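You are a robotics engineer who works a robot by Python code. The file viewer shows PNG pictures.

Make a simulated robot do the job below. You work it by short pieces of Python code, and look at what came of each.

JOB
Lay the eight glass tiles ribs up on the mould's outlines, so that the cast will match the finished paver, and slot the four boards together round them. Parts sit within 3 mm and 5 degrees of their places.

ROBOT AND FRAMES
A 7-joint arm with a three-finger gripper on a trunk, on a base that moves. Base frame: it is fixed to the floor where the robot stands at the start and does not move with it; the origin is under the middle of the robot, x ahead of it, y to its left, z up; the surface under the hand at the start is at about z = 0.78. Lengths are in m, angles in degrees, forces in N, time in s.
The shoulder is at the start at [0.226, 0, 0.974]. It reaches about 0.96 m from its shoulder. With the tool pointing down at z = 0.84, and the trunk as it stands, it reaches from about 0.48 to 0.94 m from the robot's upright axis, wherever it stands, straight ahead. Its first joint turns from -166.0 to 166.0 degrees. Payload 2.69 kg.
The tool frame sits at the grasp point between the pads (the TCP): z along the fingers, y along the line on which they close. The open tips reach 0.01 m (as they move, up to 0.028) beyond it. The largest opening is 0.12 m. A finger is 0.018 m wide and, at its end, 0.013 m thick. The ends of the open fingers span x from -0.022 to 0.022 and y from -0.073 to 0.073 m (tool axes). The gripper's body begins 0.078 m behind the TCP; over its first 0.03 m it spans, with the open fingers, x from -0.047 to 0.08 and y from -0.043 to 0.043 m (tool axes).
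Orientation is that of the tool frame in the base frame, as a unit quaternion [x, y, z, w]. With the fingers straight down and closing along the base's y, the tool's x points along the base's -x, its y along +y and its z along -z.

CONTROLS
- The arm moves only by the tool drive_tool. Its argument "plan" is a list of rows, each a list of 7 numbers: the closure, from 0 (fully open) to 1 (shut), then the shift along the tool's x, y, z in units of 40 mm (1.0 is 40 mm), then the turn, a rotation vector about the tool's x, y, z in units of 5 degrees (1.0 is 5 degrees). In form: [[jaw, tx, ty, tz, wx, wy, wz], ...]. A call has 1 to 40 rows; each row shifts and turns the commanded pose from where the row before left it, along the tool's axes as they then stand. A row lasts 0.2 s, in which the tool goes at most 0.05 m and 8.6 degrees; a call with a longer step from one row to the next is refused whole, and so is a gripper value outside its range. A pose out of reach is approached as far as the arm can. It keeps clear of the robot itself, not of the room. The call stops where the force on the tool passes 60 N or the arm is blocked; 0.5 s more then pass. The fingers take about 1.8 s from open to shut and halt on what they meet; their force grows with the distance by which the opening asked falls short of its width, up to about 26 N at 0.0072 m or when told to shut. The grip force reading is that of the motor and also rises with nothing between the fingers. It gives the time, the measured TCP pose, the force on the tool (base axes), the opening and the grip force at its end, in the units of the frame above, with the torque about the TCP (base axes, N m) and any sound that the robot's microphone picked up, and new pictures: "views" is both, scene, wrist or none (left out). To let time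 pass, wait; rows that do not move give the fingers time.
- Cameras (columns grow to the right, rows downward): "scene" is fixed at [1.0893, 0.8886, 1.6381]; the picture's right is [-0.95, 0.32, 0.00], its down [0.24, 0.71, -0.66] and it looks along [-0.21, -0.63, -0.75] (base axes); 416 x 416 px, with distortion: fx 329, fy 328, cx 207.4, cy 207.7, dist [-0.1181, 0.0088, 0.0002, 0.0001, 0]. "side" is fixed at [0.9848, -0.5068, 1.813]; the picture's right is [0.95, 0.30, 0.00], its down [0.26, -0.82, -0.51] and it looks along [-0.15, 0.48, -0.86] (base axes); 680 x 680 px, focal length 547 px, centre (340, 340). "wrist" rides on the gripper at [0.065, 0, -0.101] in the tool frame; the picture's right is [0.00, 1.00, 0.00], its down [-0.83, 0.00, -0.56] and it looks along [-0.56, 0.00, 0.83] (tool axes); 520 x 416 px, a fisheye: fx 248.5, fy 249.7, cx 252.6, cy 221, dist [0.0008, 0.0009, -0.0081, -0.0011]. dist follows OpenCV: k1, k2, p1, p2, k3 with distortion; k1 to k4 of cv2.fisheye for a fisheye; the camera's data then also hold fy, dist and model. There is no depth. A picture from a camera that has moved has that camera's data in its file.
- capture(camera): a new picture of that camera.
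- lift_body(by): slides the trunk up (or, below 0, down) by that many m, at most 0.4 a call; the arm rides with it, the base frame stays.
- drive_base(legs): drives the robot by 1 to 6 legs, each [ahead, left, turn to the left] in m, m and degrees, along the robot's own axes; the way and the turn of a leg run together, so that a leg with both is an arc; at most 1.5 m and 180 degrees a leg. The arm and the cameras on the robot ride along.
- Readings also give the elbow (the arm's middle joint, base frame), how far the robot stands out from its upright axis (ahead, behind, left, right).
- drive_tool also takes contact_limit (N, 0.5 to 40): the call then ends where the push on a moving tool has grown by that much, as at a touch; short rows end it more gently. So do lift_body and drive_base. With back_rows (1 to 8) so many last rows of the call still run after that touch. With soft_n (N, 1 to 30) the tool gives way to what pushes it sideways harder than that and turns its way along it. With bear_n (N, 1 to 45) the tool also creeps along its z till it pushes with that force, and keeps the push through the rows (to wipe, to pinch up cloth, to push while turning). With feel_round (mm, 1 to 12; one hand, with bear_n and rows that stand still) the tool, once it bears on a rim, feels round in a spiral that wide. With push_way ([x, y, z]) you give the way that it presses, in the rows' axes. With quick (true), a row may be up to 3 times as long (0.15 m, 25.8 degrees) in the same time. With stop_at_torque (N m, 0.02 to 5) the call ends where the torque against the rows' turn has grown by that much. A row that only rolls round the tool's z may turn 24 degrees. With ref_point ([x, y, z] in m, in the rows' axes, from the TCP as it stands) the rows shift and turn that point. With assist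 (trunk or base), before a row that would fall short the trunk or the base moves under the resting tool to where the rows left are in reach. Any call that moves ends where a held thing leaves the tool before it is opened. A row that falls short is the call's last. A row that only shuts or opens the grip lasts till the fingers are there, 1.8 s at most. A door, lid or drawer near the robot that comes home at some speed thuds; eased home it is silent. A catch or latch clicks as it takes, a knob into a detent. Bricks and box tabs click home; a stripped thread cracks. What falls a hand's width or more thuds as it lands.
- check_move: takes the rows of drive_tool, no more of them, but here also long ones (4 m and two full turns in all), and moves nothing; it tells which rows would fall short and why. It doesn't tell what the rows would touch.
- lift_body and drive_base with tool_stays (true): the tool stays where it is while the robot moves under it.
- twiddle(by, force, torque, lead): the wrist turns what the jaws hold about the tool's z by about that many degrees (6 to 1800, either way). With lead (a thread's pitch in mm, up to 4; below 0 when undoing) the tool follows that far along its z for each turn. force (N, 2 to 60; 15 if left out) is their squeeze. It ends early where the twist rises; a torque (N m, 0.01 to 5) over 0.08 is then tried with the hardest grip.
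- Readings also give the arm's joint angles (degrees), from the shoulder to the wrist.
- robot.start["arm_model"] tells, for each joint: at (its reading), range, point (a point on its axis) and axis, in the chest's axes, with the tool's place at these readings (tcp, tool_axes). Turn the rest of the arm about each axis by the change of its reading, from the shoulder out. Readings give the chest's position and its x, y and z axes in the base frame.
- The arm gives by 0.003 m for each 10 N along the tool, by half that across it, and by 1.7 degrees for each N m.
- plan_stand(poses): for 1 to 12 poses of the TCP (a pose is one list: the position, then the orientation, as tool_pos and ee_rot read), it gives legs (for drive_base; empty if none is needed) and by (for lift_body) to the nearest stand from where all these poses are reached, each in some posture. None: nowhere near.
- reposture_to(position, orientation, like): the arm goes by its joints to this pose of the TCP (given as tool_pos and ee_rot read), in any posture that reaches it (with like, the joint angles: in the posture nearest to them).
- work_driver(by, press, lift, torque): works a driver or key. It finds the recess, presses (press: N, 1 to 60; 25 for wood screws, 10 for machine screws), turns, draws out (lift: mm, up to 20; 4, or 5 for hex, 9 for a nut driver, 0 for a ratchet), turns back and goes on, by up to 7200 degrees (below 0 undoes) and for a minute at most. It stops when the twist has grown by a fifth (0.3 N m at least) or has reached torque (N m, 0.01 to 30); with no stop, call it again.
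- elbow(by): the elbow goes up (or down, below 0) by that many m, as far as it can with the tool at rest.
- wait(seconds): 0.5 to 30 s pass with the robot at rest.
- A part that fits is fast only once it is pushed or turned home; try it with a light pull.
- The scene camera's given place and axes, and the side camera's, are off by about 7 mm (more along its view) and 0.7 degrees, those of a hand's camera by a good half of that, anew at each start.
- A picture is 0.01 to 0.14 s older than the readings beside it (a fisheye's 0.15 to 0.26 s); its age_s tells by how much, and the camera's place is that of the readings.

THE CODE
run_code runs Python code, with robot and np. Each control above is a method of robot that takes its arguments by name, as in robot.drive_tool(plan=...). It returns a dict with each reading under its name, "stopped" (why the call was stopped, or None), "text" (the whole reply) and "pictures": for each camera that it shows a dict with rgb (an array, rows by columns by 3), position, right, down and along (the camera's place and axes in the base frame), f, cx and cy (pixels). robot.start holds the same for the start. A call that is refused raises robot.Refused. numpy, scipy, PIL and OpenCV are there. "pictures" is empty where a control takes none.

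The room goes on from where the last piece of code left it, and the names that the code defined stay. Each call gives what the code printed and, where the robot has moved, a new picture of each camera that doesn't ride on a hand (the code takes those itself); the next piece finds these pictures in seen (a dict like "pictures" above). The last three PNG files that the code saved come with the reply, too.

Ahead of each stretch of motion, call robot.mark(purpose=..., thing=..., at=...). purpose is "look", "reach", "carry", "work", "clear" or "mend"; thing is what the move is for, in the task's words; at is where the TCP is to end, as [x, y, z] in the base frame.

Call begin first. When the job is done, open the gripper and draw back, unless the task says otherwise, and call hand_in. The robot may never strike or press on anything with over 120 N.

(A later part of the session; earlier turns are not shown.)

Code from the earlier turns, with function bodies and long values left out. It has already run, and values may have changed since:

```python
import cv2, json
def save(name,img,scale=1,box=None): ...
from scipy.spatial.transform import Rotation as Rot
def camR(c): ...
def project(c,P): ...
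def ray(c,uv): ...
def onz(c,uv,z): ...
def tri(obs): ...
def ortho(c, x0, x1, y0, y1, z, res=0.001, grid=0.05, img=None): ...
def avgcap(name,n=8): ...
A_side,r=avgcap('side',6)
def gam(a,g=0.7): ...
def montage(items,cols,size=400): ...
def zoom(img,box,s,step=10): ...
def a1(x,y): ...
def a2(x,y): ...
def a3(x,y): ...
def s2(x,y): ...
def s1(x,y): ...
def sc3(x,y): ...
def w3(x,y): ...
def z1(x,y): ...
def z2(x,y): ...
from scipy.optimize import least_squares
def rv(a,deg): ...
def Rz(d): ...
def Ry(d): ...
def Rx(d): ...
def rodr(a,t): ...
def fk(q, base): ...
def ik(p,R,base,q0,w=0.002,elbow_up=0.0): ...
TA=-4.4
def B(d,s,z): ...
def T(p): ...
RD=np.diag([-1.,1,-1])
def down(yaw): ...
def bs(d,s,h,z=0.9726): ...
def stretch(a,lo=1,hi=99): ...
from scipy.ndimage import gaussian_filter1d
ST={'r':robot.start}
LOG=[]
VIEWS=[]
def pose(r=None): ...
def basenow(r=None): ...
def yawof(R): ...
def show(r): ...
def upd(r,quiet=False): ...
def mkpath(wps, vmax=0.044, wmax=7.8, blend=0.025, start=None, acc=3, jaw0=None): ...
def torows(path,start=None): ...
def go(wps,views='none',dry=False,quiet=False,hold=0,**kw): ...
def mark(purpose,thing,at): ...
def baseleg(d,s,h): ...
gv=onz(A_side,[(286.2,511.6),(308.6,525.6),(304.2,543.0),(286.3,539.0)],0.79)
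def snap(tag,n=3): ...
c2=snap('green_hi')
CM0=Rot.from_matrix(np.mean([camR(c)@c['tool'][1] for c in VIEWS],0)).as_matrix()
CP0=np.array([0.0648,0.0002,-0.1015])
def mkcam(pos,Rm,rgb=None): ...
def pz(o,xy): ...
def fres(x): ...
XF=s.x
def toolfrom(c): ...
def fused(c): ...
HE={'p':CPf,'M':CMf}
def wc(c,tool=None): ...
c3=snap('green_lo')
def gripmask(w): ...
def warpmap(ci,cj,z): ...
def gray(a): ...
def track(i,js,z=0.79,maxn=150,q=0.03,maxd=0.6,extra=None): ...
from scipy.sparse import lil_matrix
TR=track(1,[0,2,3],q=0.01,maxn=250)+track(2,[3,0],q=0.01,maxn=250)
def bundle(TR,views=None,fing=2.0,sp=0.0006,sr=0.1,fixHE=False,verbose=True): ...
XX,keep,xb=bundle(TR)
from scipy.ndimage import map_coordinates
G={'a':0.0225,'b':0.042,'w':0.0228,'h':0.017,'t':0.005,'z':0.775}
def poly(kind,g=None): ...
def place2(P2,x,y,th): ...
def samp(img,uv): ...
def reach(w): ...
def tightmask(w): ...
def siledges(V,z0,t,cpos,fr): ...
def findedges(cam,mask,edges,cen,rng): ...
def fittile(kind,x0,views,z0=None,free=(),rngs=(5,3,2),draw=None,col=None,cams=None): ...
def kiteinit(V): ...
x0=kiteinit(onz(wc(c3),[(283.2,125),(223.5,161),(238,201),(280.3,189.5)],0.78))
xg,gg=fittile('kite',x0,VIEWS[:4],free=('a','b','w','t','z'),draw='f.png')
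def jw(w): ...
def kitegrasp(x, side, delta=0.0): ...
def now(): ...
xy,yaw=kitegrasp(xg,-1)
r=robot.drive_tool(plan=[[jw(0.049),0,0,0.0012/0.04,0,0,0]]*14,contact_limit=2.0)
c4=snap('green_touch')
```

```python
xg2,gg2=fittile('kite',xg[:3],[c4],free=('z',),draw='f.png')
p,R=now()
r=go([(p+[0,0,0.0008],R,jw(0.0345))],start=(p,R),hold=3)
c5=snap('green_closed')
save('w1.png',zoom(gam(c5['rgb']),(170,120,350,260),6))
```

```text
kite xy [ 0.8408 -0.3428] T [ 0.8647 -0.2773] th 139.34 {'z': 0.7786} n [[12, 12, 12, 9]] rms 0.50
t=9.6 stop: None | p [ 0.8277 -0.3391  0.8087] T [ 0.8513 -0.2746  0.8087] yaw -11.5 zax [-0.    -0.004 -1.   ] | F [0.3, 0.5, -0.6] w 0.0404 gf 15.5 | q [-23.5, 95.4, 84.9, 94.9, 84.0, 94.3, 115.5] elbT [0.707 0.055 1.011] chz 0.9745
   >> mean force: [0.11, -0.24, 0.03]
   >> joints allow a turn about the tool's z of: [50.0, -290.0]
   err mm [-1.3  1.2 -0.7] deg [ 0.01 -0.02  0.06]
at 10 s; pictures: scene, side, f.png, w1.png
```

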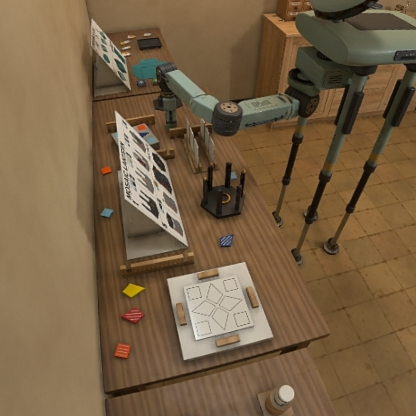

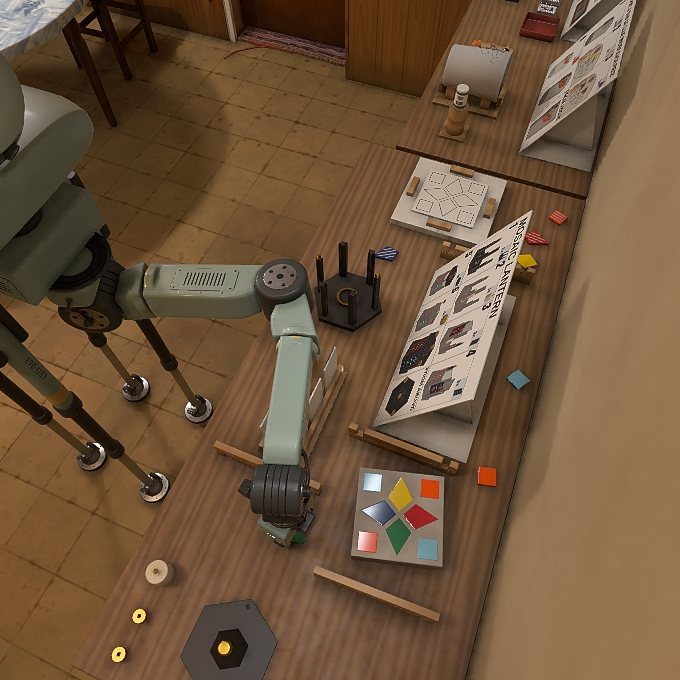

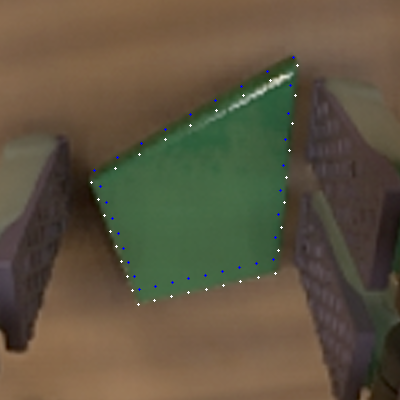

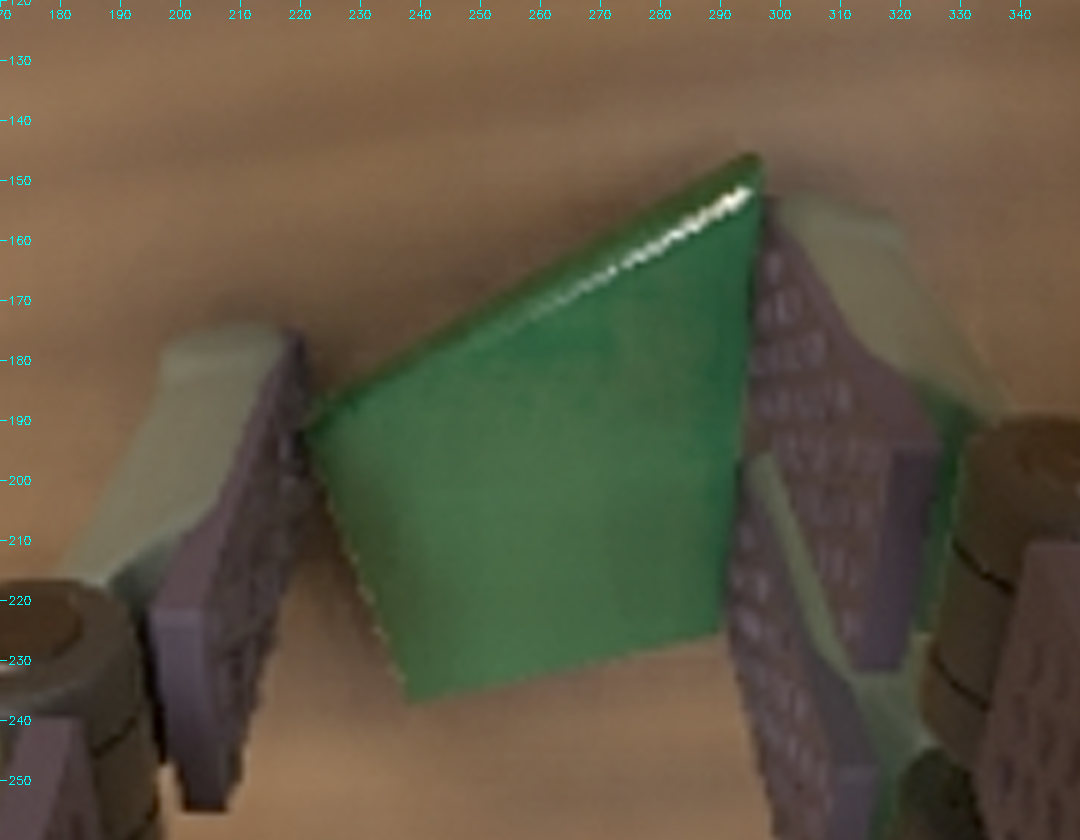

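```python
xg3,_=fittile('kite',xg[:3],[c5],z0=0.779)
def hold_of(x,tool):
    p,R=tool; return dict(off=Rz(-yawof(R))@np.array([x[0]-p[0],x[1]-p[1],0]),dth=x[2]-yawof(R),z=p[2])
def hand_for(H,x,y,th):
    yaw=th-H['dth']; return (np.array([x,y,0])-Rz(yaw)@H['off'])[:2],yaw
H=hold_of(xg3,fused(c5)); print(H)
tgt=B(0.638,-0.125,0); xy,yaw=hand_for(H,tgt[0],tgt[1],180+TA); print(xy,yaw)
p,R=now(); J=ST['jaw']
mark('carry','green kite tile',[*xy,0.809])
r=go([(p+[0,0,0.075],R,J),([*xy,0.89],down(yaw),J),([*xy,0.825],down(yaw),J)],start=(p,R))
c6=snap('green_edge_hover')
save('w1.png',gam(c6['rgb']),2)
```

```text
kite xy [ 0.8391 -0.342 ] T [ 0.8629 -0.2766] th 139.09 {} n [[12, 8, 12, 0]] rms 0.53
{'off': array([ 0.0119, -0.0003,  0.    ]), 'dth': np.float64(150.61023418002137), 'z': np.float64(0.8090890912809766)}
[ 0.6156 -0.1783] 24.98976581997863
t=11.5 stop: stopped in row 8: the held thing left the tool; the commanded pose is now the measured one | p [ 0.7358 -0.2695  0.8886] T [ 0.7543 -0.2123  0.8886] yaw 4.2 zax [ 0.008 -0.004 -1.   ] | F [-0.1, 0.6, -0.3] w 0.0336 gf 0.1 | q [-37.7, 101.9, 74.4, 115.3, 72.9, 98.3, 91.1] elbT [0.658 0.13  1.059] chz 0.9746
   >> joints allow a turn about the tool's z of: [80.0, -270.0]
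   >> stopped in row 8: the held thing left the tool; the commanded pose is now the measured one
   err mm [120.2 -91.2  63.6] deg [ -0.13  -0.5  -20.75]
at 11 s; pictures: scene, side, w1.png
```

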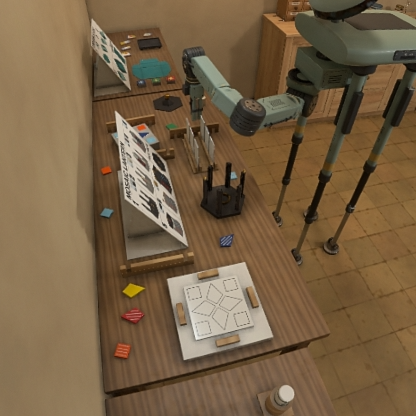

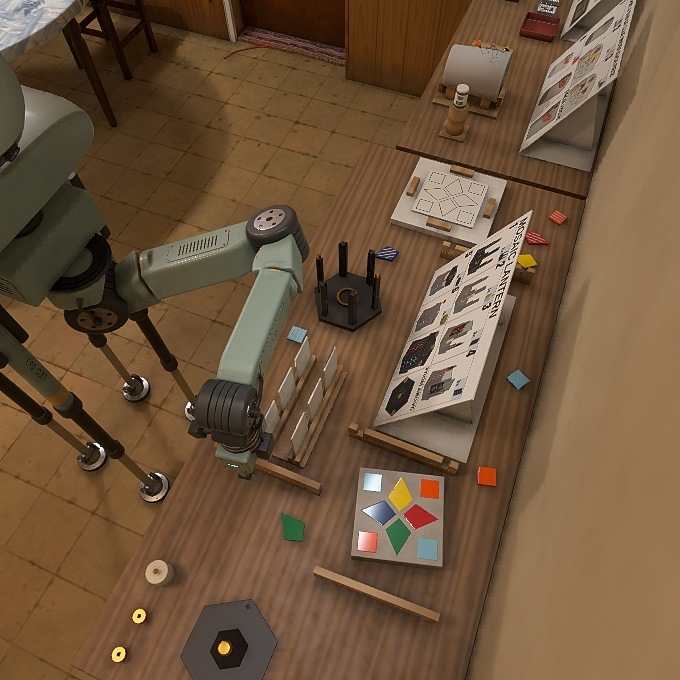

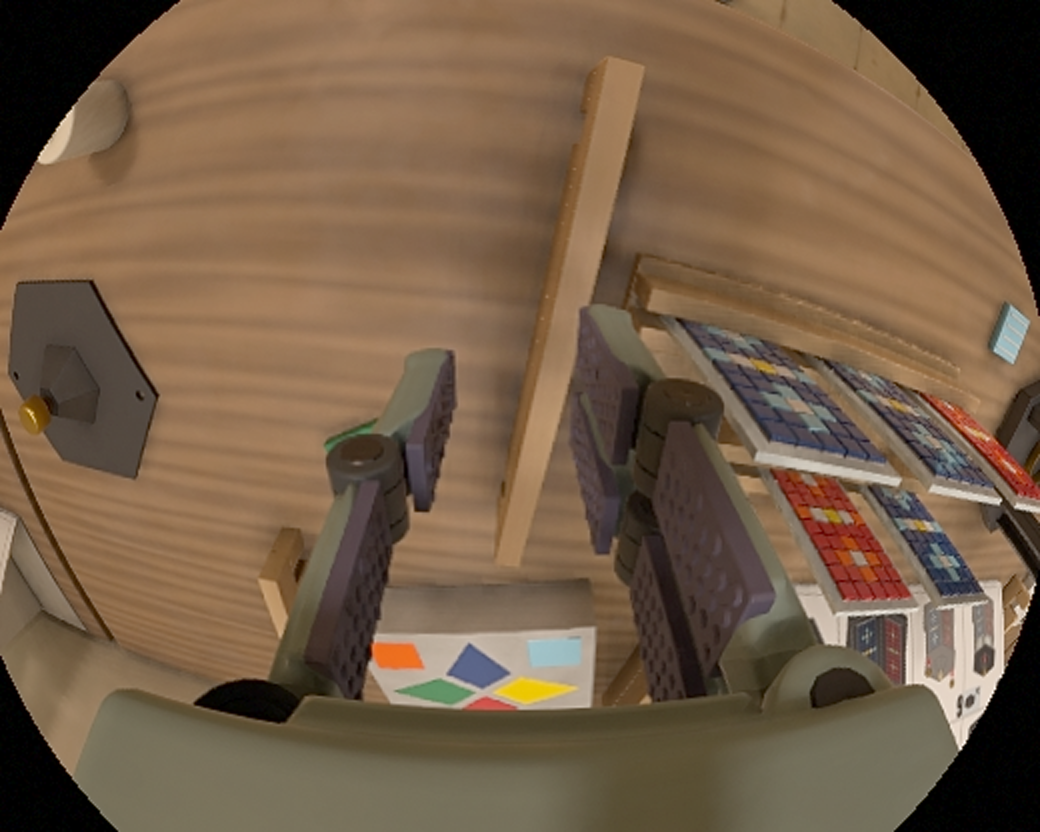

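```python
print([ (i,v['tag']) for i,v in enumerate(VIEWS)])
TR=track(1,[0,2,3,6],q=0.01,maxn=250)+track(2,[3,4,0,6],q=0.01,maxn=250)+track(3,[4,5,6],q=0.01,maxn=200)
XX,keep,xb=bundle(TR)
for c in VIEWS: print(c['tag'],c['ba'][0],((c['ba'][0]-c['tool'][0])*1000).round(1),((c['ba'][0]-toolfrom(c)[0])*1000).round(1))
xg_,gg=fittile('kite',xg[:3],VIEWS[:5],free=('a','b','w','t','z'))
save('z1.png',zoom(gam(c3['rgb']),(335,100,420,215),9))
save('z2.png',zoom(gam(c6['rgb']),(270,15,350,100),9))
save('z3.png',np.hstack([zoom(gam(c6['rgb']),(480,140,520,195),14),zoom(gam(c6['rgb']),(155,195,195,250),14)]))
```

```text
[(0, 'start'), (1, 'afterbase'), (2, 'green_hi'), (3, 'green_lo'), (4, 'green_touch'), (5, 'green_closed'), (6, 'green_edge_hover')]
pts 146 med px 0.12 HE mm [-4.34 -2.51  5.29] deg [-0.37 -0.24  0.08] sd [0.37 0.35 0.7 ] [0.14 0.12 0.14] fing [0.0258 0.0465 0.0084 0.0126] 1.28
view corr mm [0.46 0.23 0.51] deg [0.103 0.083 0.076]
start [ 0.5609 -0.2712  1.0678] [ 0.6  0.6 -0.3] [-1.1  0.2  0.1]
afterbase [ 0.6721 -0.3787  1.0682] [ 0.8 -0.3  0.5] [ 0.8 -0.2 -0.2]
green_hi [ 0.8344 -0.3342  0.93  ] [-1.1  0.1 -0.3] [-0.4 -0.2 -0.8]
green_lo [ 0.8324 -0.3384  0.8494] [ 0.5 -0.7  0.9] [-0.4  0.7 -0.1]
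green_touch [ 0.8288 -0.3401  0.808 ] [-0.3  0.8 -0.4] [-0.2 -0.4 -0.8]
green_closed [ 0.8278 -0.3396  0.8088] [ 0.1 -0.5  0.1] [ 0.3 -0.2 -0.7]
green_edge_hover [ 0.7365 -0.2692  0.8897] [0.7 0.3 1.1] [-0.3 -0.2  0.9]
kite xy [ 0.8402 -0.3428] T [ 0.864  -0.2774] th 139.97 {'a': 0.0226, 'b': 0.042, 'w': 0.0227, 't': 0.0022, 'z': 0.7816} n [[12, 12, 12, 12], [12, 12, 12, 12], [12, 12, 12, 12], [12, 12, 12, 12], [12, 12, 12, 12]] rms 0.26
at 11 s; pictures: z1.png, z2.png, z3.png
```

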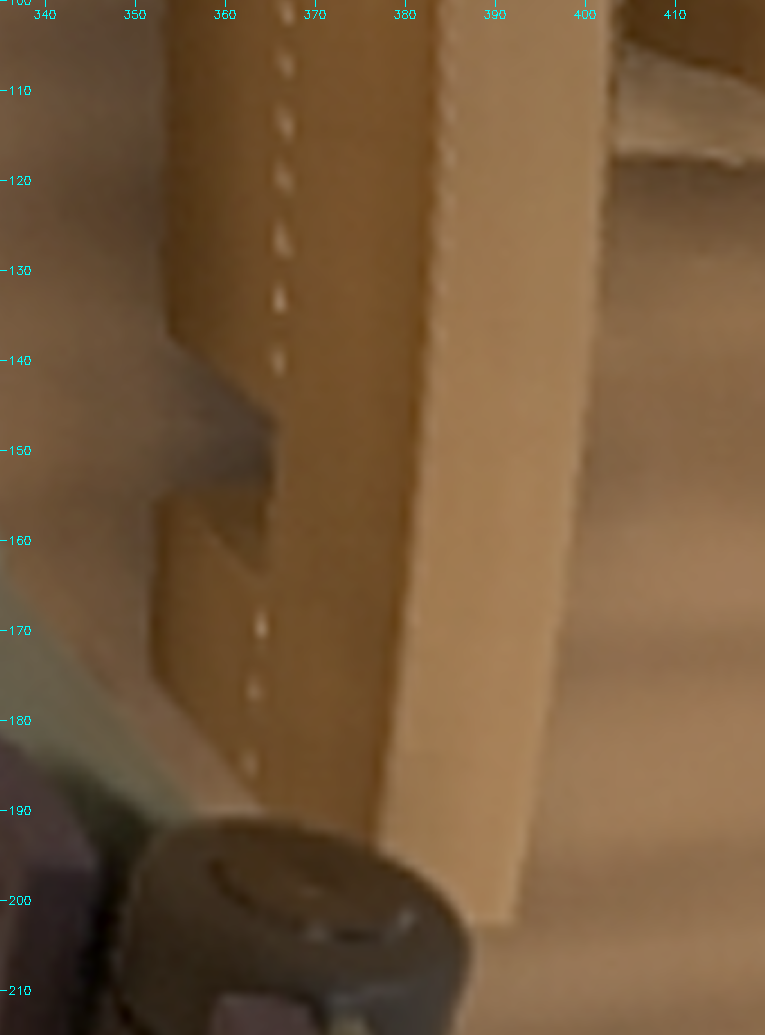

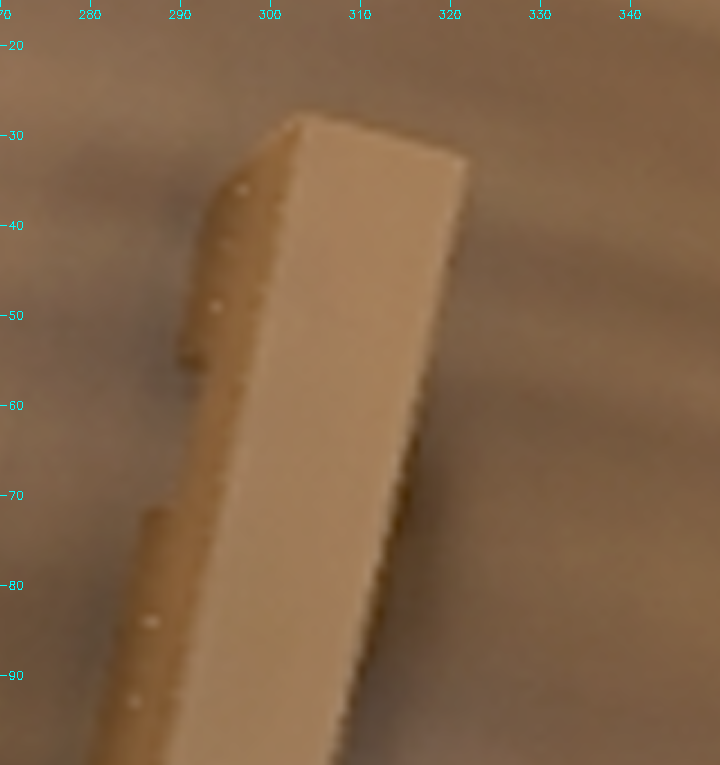

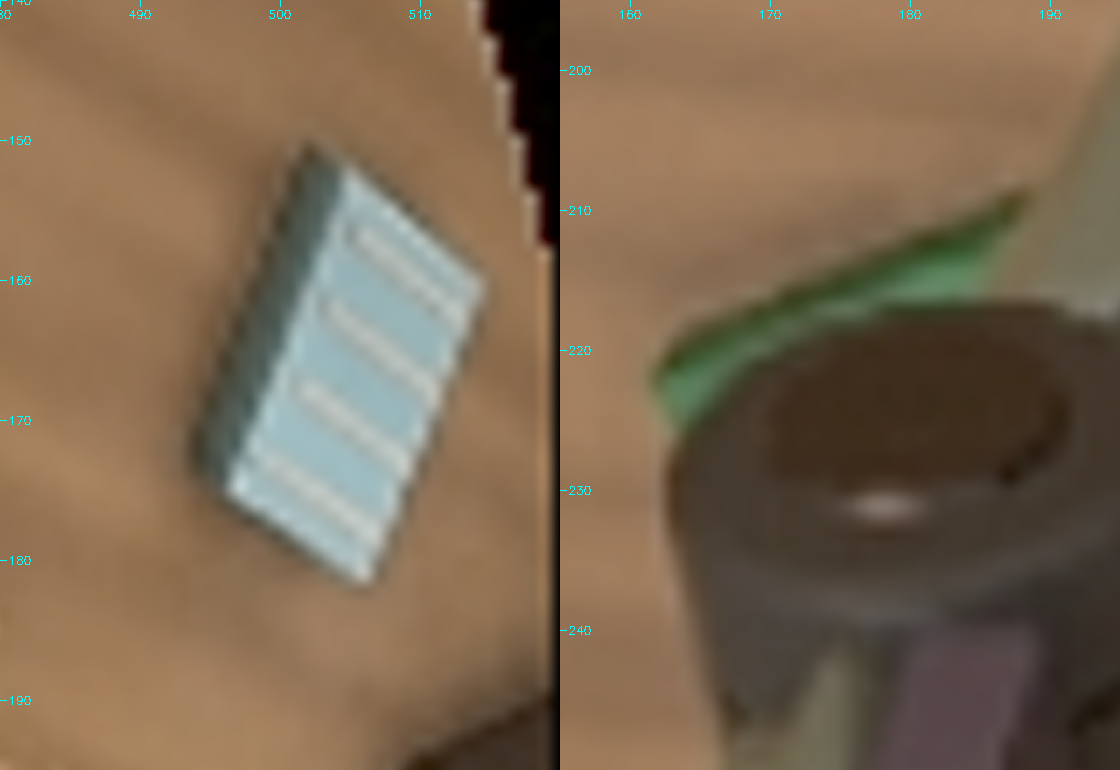

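```python
def vert(cam,uvtop,uvbot,ztop):
    P=onz(cam,uvtop,ztop)[0]; zs=np.arange(ztop-0.07,ztop,0.0001); e=np.linalg.norm(project(cam,np.c_[np.tile(P[:2],(len(zs),1)),zs])-uvbot,axis=1); return P,zs[e.argmin()],e.min()
w6=wc(c6); w3_=wc(c3)
print(vert(w6,(480+346/14,140+168/14),(480+308/14,140+143/14),0.784), vert(w6,(480+224/14,140+490/14),(480+187/14,140+462/14),0.784))
print(onz(w6,[(480+346/14,140+168/14),(480+224/14,140+490/14),(480+371/14,140+587/14),(480+487/14,140+290/14)],0.784))
# b3 far-left top corner
P,e=tri([(w3_,(335+516/9,100+925/9)),(wc(c2),(347,156)),(wc(VIEWS[1]),(333.5,226))]); print('b3 top',P,T(P),e)
for z in (0.775,0.778,0.781):
    print(z,T(onz(w3_,(335+165/9,100+333/9),z)[0]),T(onz(w3_,(335+153/9,100+497/9),z)[0]),T(onz(w3_,(335+150/9,100+675/9),z)[0]),T(onz(w6,(270+178/9,15+362/9),z)[0]),T(onz(w6,(270+143/9,15+512/9),z)[0]))
zt=P[2]
print([T(x) for x in onz(w3_,[(335+435/9,100+150/9),(335+385/9,100+720/9),(335+608/9,100+150/9)],zt)],[T(x) for x in onz(w6,[(270+305/9,15+112/9),(270+468/9,15+162/9)],zt)])
```

```text
(array([0.6802, 0.0351, 0.784 ]), np.float64(0.7783999999999929), np.float64(0.05904366182642787)) (array([0.7136, 0.0323, 0.784 ]), np.float64(0.7783999999999929), np.float64(0.037067372263369563))
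[[0.6802 0.0351 0.784 ]
 [0.7136 0.0323 0.784 ]
 [0.7166 0.0682 0.784 ]
 [0.6833 0.0715 0.784 ]]
b3 top [ 0.8573 -0.2556  0.8221] [ 0.8744 -0.189   0.8221] [0.00021506226546879473, 0.0006530722259856231, 0.0007850314748057295]
0.775 [ 0.8444 -0.2008  0.775 ] [ 0.8586 -0.2015  0.775 ] [ 0.8749 -0.201   0.775 ] [ 0.6751 -0.1994  0.775 ] [ 0.6897 -0.1999  0.775 ]
0.778 [ 0.8435 -0.202   0.778 ] [ 0.8575 -0.2026  0.778 ] [ 0.8735 -0.2022  0.778 ] [ 0.6753 -0.1997  0.778 ] [ 0.6897 -0.2002  0.778 ]
0.781 [ 0.8427 -0.2032  0.781 ] [ 0.8564 -0.2038  0.781 ] [ 0.8722 -0.2033  0.781 ] [ 0.6756 -0.2001  0.781 ] [ 0.6898 -0.2005  0.781 ]
[array([ 0.8198, -0.2016,  0.8221]), array([ 0.8574, -0.2023,  0.8221]), array([ 0.8195, -0.189 ,  0.8221])] [array([ 0.6589, -0.1994,  0.8221]), array([ 0.6594, -0.1877,  0.8221])]
at 11 s; pictures: none, as the robot has not moved
```

```python
G.update(a=0.0226,b=0.042,w=0.0227,t=0.0058,z=0.778,h=0.0173)
S1,_=avgcap('side',2)
xs0,_=fittile('kite',kiteinit(gv),[A_side],cams=[A_side],rngs=(3,2))
xs1,_=fittile('kite',xs0+[-0.007,0,-8],[S1],cams=[S1],rngs=(4,3,2,2),draw='f.png')
xn=xg_[:3]+(xs1-xs0); print(xn)
xy,yaw=kitegrasp(xn,-1); print(xy,yaw)
mark('mend','green kite tile',[*xy,0.806])
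r=go([([xy[0]-0.02,xy[1]+0.005,0.885],down(yaw),jw(0.049)),([*xy,0.83],down(yaw),jw(0.049))],start=now())
c7=snap('green2_lo')
xg,_=fittile('kite',xn,[c7],rngs=(7,4,2),draw='f2.png')
```

```text
kite xy [ 0.8493 -0.3354] T [ 0.8726 -0.2693] th 140.13 {} n [[12, 12, 12, 12]] rms 0.20
kite xy [ 0.8428 -0.3349] T [ 0.866  -0.2692] th 147.46 {} n [[12, 12, 12, 12]] rms 0.25
[  0.8337  -0.3423 147.2971]
[ 0.8229 -0.3415] -4.31274701184654
t=13.2 stop: None | p [ 0.8238 -0.3417  0.8255] T [ 0.8476 -0.2775  0.8255] yaw -4.2 zax [-0.004  0.002 -1.   ] | F [-0.3, 0.4, 0.3] w 0.0485 gf 0.0 | q [-23.2, 97.5, 84.2, 94.8, 81.8, 95.2, 107.8] elbT [0.703 0.053 1.026] chz 0.9746
   >> joints allow a turn about the tool's z of: [60.0, -290.0]
   err mm [ 0.9 -0.2 -4.5] deg [0.12 0.22 0.07]
kite xy [ 0.8348 -0.3416] T [ 0.8586 -0.2765] th 146.96 {} n [[12, 12, 12, 12]] rms 0.78
at 13 s; pictures: scene, side, f.png, f2.png
```

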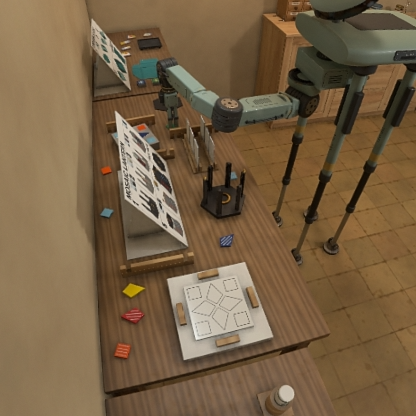

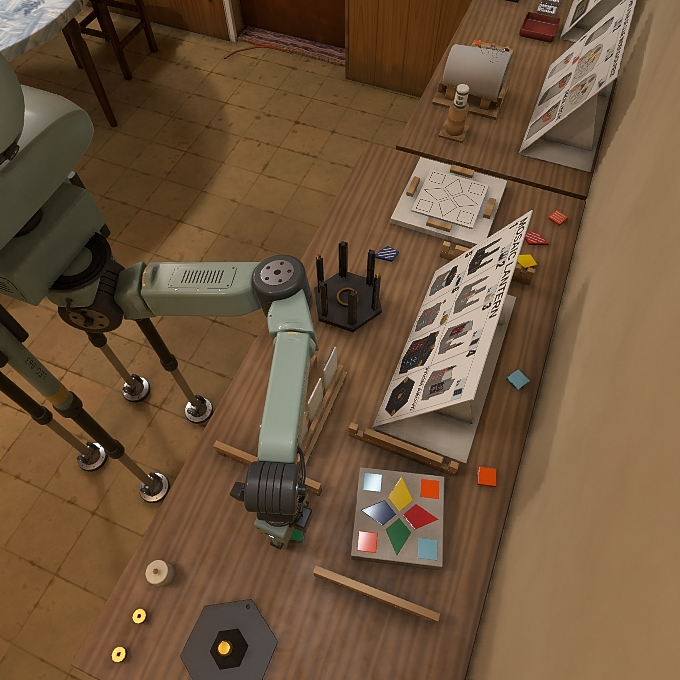

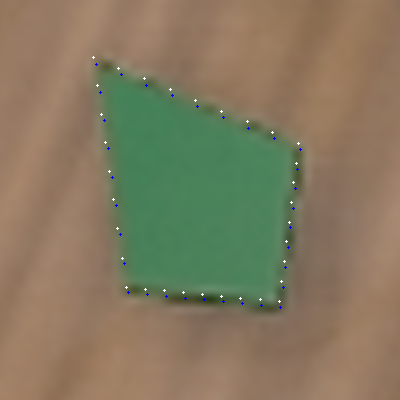

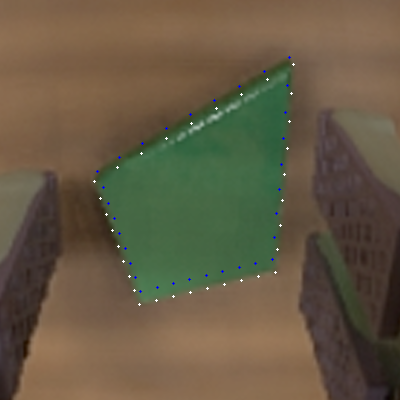

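```python
print(toolfrom(c7)[0],fk(ST['r']['joint angles'],basenow())[0],fk(c4['read']['joint angles'],basenow(c4['read']))[0])
xg,gg=fittile('kite',xg[:3],[c7],free=('z',),rngs=(3,2))
xy,yaw=kitegrasp(xg,-1); print(xy,yaw)
r=go([([*xy,0.806],down(yaw),jw(0.047))],start=now(),vmax=0.008,hold=3)
c8=snap('green2_touch'); print(fused(c8)[0],fk(ST['r']['joint angles'],basenow())[0])
_=fittile('kite',xg[:3],[c8],free=('z',),rngs=(3,2))
save('w1.png',zoom(gam(c8['rgb']),(170,120,350,260),6))
```

```text
[ 0.8226 -0.3414  0.8274] [ 0.823  -0.3379  0.8266] [ 0.8292 -0.3364  0.808 ]
kite xy [ 0.8365 -0.3416] T [ 0.8603 -0.2764] th 146.46 {'z': 0.7747} n [[12, 12, 12, 12]] rms 0.42
[ 0.8258 -0.3407] -5.1530323340726625
t=14.9 stop: None | p [ 0.8265 -0.3413  0.808 ] T [ 0.8502 -0.2769  0.808 ] yaw -4.9 zax [ 0.004 -0.002 -1.   ] | F [-0.1, -0.1, 1.5] w 0.0469 gf 0.5 | q [-23.4, 96.2, 85.7, 95.3, 83.6, 93.6, 108.4] elbT [0.705 0.057 1.016] chz 0.9746
   >> mean force: [0.26, 0.27, 3.32]
   >> joints allow a turn about the tool's z of: [60.0, -290.0]
   err mm [ 0.7 -0.6  2. ] deg [-0.12 -0.22  0.22]
[ 0.8262 -0.3414  0.8081] [ 0.8258 -0.3376  0.8079]
kite xy [ 0.8361 -0.3426] T [ 0.8599 -0.2774] th 146.15 {'z': 0.7764} n [[12, 12, 12, 12]] rms 0.56
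at 15 s; pictures: scene, side, w1.png
```

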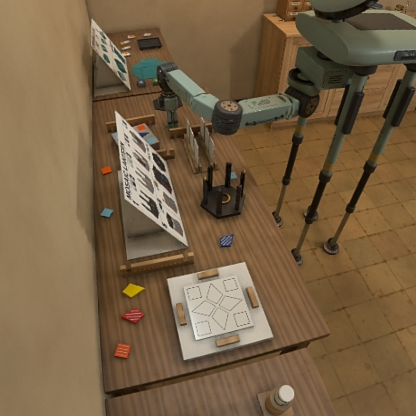

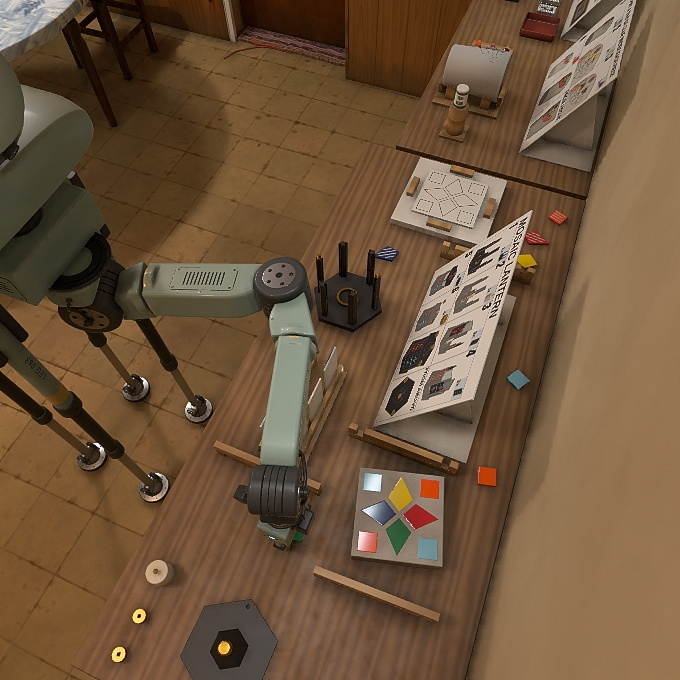

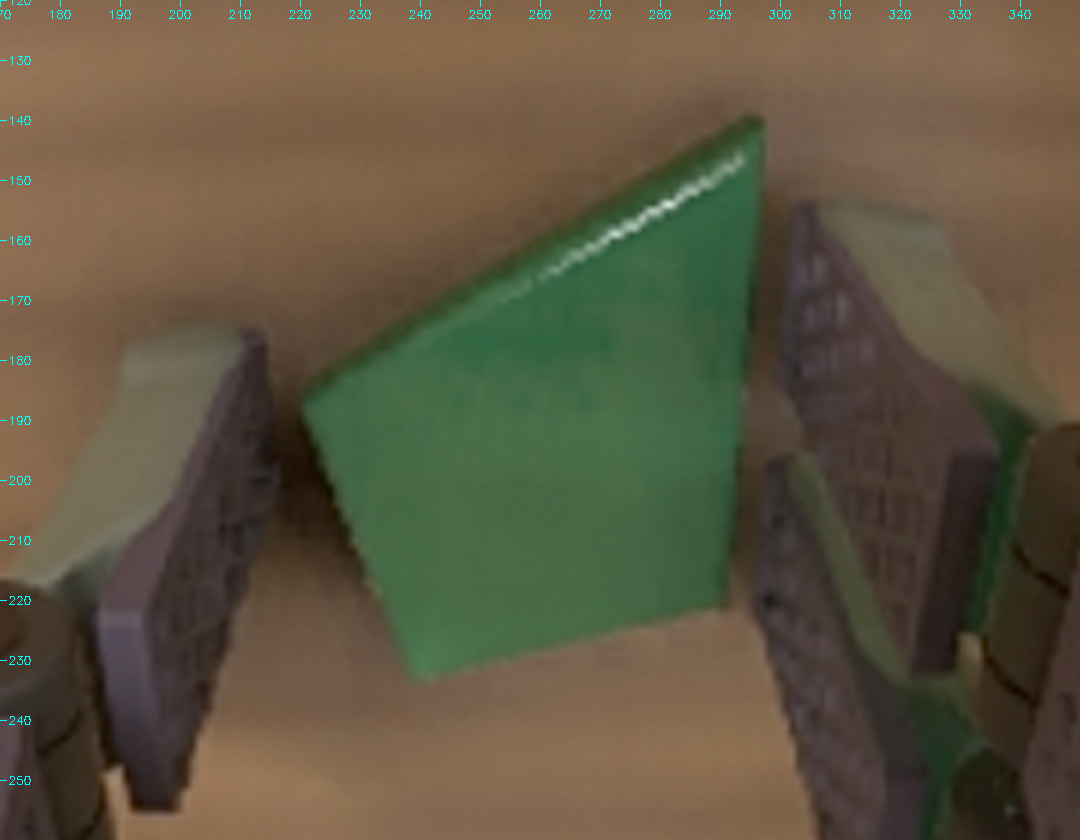

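```python
J=jw(0.0372)
r=upd(robot.drive_tool(plan=[[J,0,0,-0.0004/0.04,0,0,0]]+[[J,0,0,0,0,0,0]]*3)); ST['jaw']=J
c9=snap('green2_closed')
r=upd(robot.drive_tool(plan=[[J,0,0,-d/0.04,0,0,0] for d in (0.001,0.002,0.003,0.003,0.002)]))
c10=snap('green2_lift')
for c in (c9,c10): _=fittile('kite',xg[:3],[c],free=('z',),z0=0.778+fused(c)[0][2]-0.808,rngs=(4,3,2))
save('w1.png',np.hstack([zoom(gam(c['rgb']),(180,120,340,260),4.5) for c in (c9,c10)]))
```

```text
t=16.1 stop: None | p [ 0.8265 -0.3414  0.8084] T [ 0.8503 -0.277   0.8084] yaw -5.3 zax [ 0.004 -0.    -1.   ] | F [-0.3, -0.9, 3.4] w 0.0403 gf 9.6 | q [-23.4, 96.3, 85.7, 95.3, 83.6, 93.6, 108.7] elbT [0.706 0.055 1.019] chz 0.9746
   >> mean force: [0.08, -0.07, 2.84]
   >> joints allow a turn about the tool's z of: [60.0, -290.0]
t=17.4 stop: None | p [ 0.8257 -0.3396  0.8173] T [ 0.8493 -0.2753  0.8173] yaw -5.3 zax [ 0.004 -0.    -1.   ] | F [0.1, 0.5, 1.0] w 0.0403 gf 9.7 | q [-23.4, 97.0, 85.0, 95.1, 82.8, 94.3, 108.7] elbT [0.704 0.054 1.021] chz 0.9745
   >> joints allow a turn about the tool's z of: [60.0, -290.0]
kite xy [ 0.8373 -0.3429] T [ 0.8611 -0.2777] th 146.96 {'z': 0.7732} n [[12, 8, 12, 0]] rms 0.29
kite xy [ 0.8376 -0.3418] T [ 0.8613 -0.2765] th 147.02 {'z': 0.7825} n [[12, 8, 12, 0]] rms 0.27
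at 17 s; pictures: scene, side, w1.png
```

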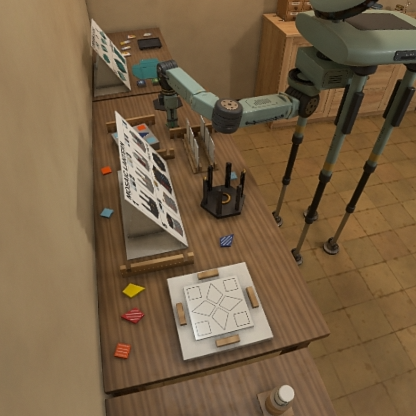

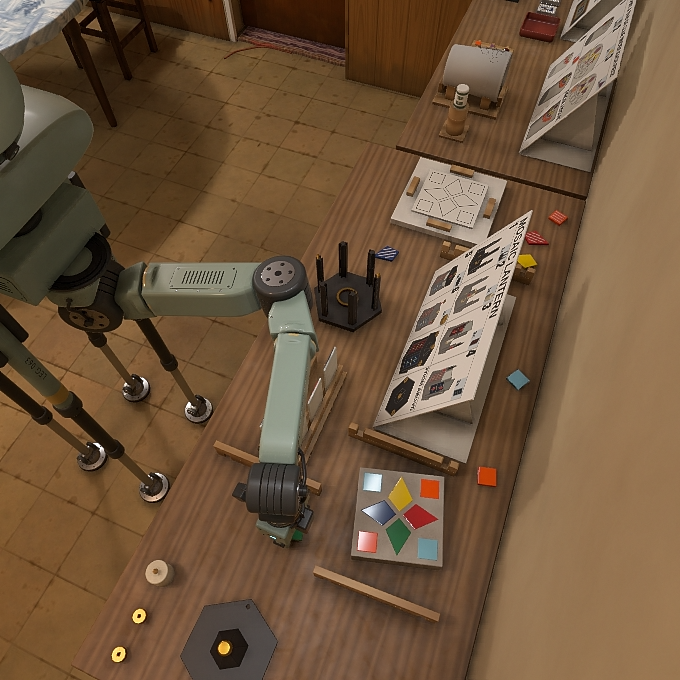

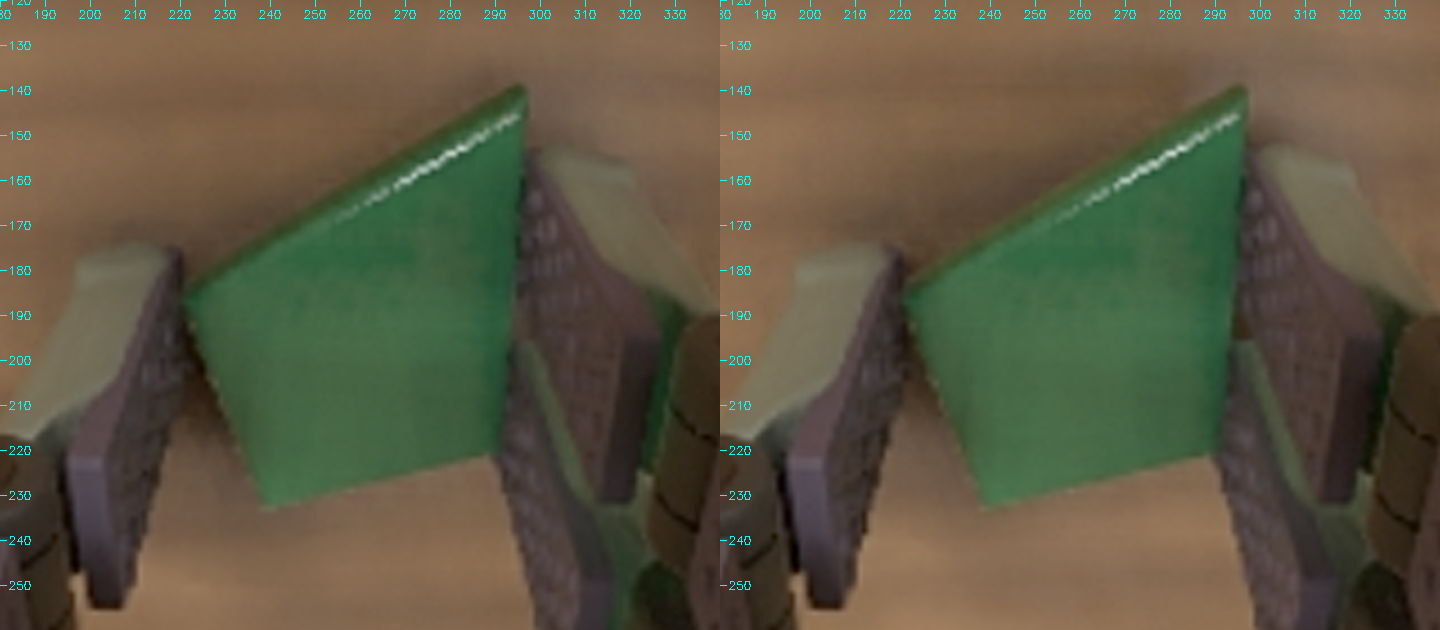

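```python
import time
time.sleep(2.0)
c11,_=avgcap('wrist',3)
def shift_in_hand(a,b,pts_):
    ga=cv2.cvtColor(a['rgb'],cv2.COLOR_RGB2LAB)[...,1]; gb=cv2.cvtColor(b['rgb'],cv2.COLOR_RGB2LAB)[...,1]
    ga=cv2.normalize(ga,None,0,255,cv2.NORM_MINMAX); gb=cv2.normalize(gb,None,0,255,cv2.NORM_MINMAX)
    p=np.array(pts_,np.float32).reshape(-1,1,2); q,_,_=cv2.calcOpticalFlowPyrLK(ga,gb,p,None,winSize=(15,15),maxLevel=1); return (q-p)[:,0].round(2).tolist()
K=[(295,141),(223,187),(240,231),(289,219)]
print(shift_in_hand(c9,c10,K)); print(shift_in_hand(c10,c11,K))
save('w1.png',np.hstack([zoom(gam(c['rgb'],0.55),bx,16) for c,bx in ((c11,(195,165,240,215)),(c11,(280,140,325,190)))]))
```

```text
[[1.2400000095367432, -2.6600000858306885], [-1.8300000429153442, -0.3100000023841858], [-0.5899999737739563, 1.090000033378601], [0.9900000095367432, 1.2699999809265137]]
[[0.019999999552965164, -0.09000000357627869], [0.009999999776482582, -0.09000000357627869], [-0.019999999552965164, 0.019999999552965164], [0.05999999865889549, -0.029999999329447746]]
at 17 s; pictures: w1.png
```

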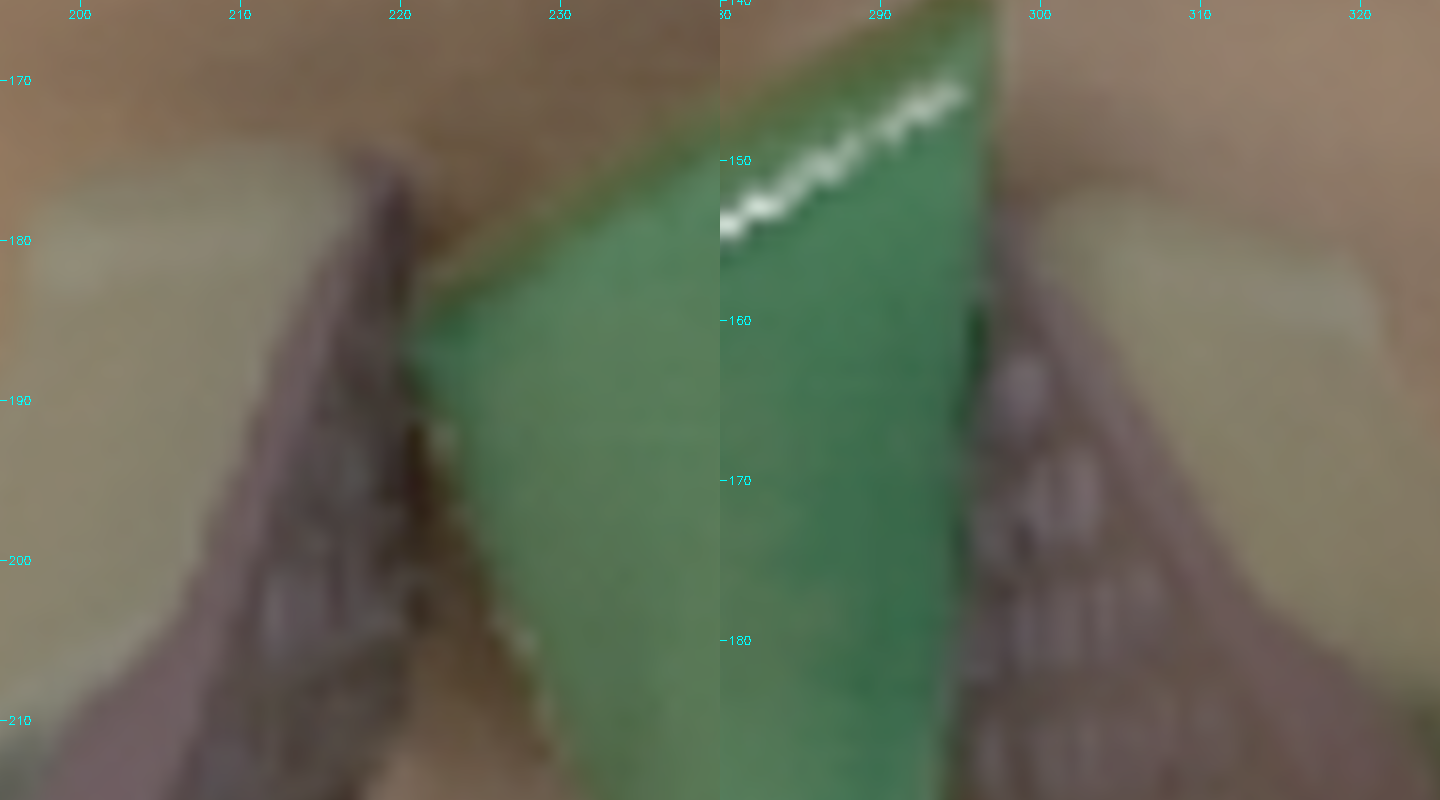

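```python
xh,_=fittile('kite',xg[:3],[c10],z0=0.7865,rngs=(3,2))
H=hold_of(xh,fused(c10)); print(H)
tgt=B(0.652,-0.275,0); xy,yaw=hand_for(H,tgt[0],tgt[1],180+TA); print(xy,yaw)
mark('carry','green kite tile',[*xy,0.809])
r=go([([*xy,0.82],down(yaw),J)],start=now(),vmax=0.035,acc=4)
c12=snap('green_edge_hover')
print(shift_in_hand(c10,c12,K))
save('w1.png',gam(c12['rgb']),2)
```

```text
kite xy [ 0.8348 -0.341 ] T [ 0.8585 -0.2759] th 145.71 {} n [[12, 8, 12, 0]] rms 0.65
{'off': array([ 0.0092, -0.    ,  0.    ]), 'dth': np.float64(150.96660918953125), 'z': np.float64(0.8178524736068675)}
[ 0.6206 -0.328 ] 24.63339081046874
t=19.6 stop: None | p [ 0.6216 -0.3293  0.82  ] T [ 0.645  -0.2806  0.82  ] yaw 24.7 zax [-0.001  0.004 -1.   ] | F [1.4, -0.8, -0.5] w 0.0403 gf 10.1 | q [-27.9, 101.4, 81.2, 129.9, 75.5, 89.4, 48.3] elbT [0.691 0.078 1.052] chz 0.9745
   >> joints allow a turn about the tool's z of: [120.0, -220.0]
   err mm [ 1.  -1.3  0. ] deg [0.22 0.05 0.08]
[[-0.75, 4.059999942779541], [3.630000114440918, 1.399999976158142], [0.7300000190734863, -2.0199999809265137], [-1.8799999952316284, -1.7799999713897705]]
at 20 s; pictures: scene, side, w1.png
```

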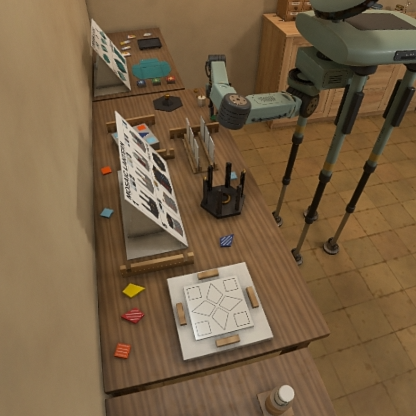

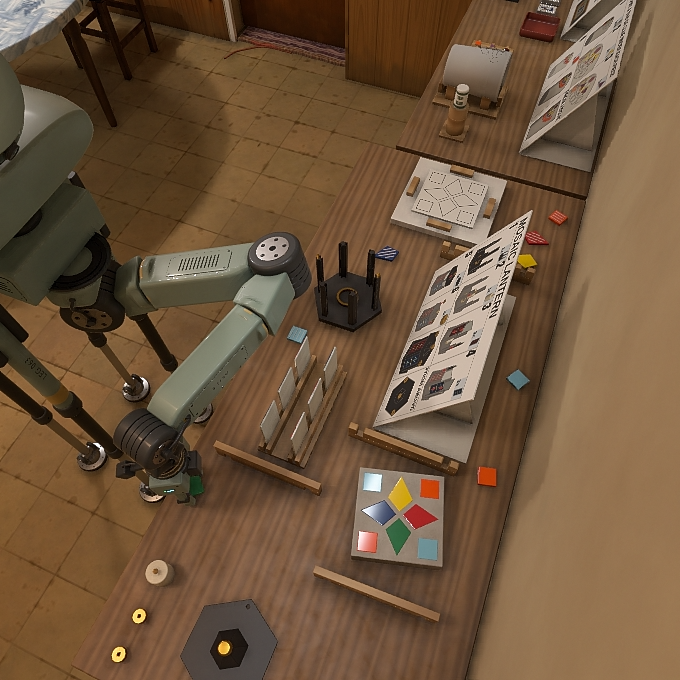

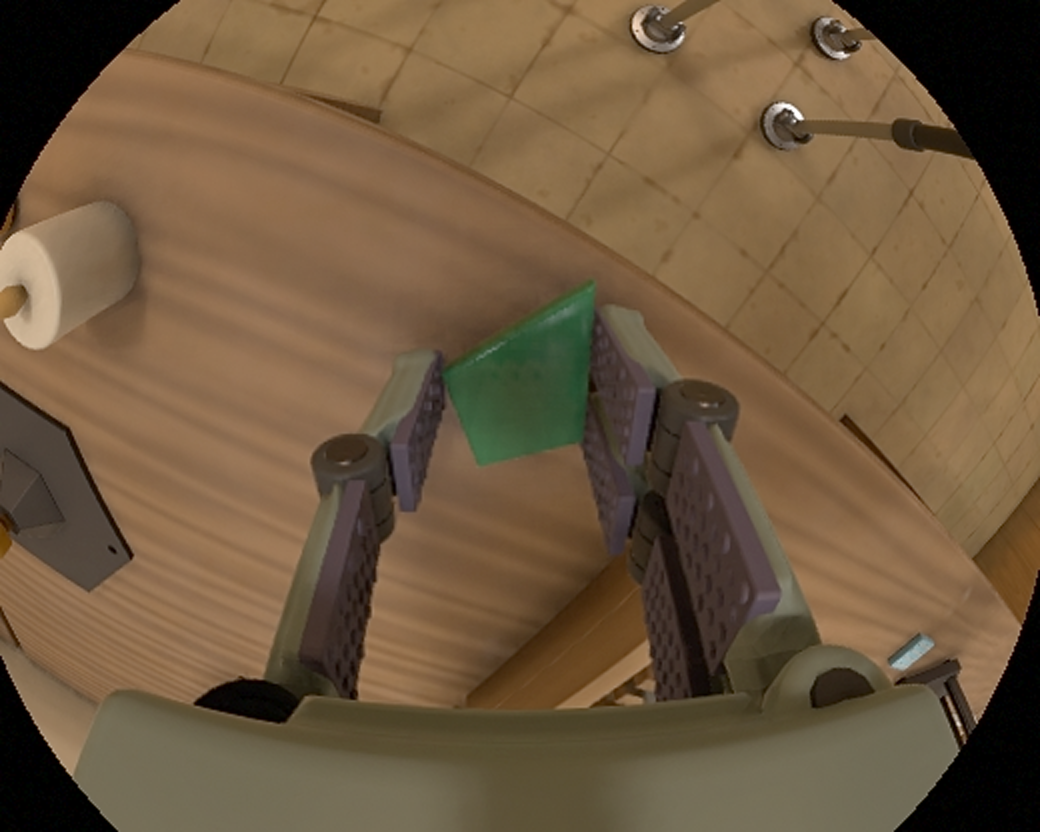

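```python
def inhand(c,kind,x0,zt=0.030,free=(),draw=None,rngs=(4,3,2)):
    # fit in a frame with the TCP at the origin and hand yaw 0; zt: depth of the tile's underside below the TCP
    cam=wc(c,(np.zeros(3),RD)); return fittile(kind,x0,[c],cams=[cam],z0=-zt,free=free,rngs=rngs,draw=draw)
for c in (c5,c9,c10,c12): xi,_=inhand(c,'kite',[0.010,0,151],free=('z',))
def orthoT(cam,d0,d1,s0,s1,z,res,grid=0.01,img=None):
    c=dict(cam); c['position']=T(cam['position'])
    for k in ('right','down','along'): c[k]=T(cam[k])
    return ortho(c,d0,d1,s0,s1,z,res,grid,img)
cam=wc(c12); cam['rgb']=gam(cam['rgb'])
save('w1.png',orthoT(cam,0.58,0.70,-0.42,-0.08,0.778,0.00025,0.02))
save('w2.png',np.hstack([zoom(gam(c['rgb']),(180,120,340,260),4.5) for c in (c10,c12)]))
```

```text
kite xy [ 0.0149 -0.0009] T [0.0149 0.0003] th 151.93 {'z': -0.0345} n [[12, 8, 12, 0]] rms 0.26
kite xy [ 0.0115 -0.0007] T [0.0115 0.0002] th 152.04 {'z': -0.0349} n [[12, 8, 12, 0]] rms 0.31
kite xy [ 0.012  -0.0006] T [0.012  0.0004] th 152.24 {'z': -0.0356} n [[12, 8, 12, 0]] rms 0.27
kite xy [ 0.0127 -0.0006] T [0.0127 0.0004] th 152.14 {'z': -0.0365} n [[12, 8, 12, 0]] rms 0.18
at 20 s; pictures: w1.png, w2.png
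```

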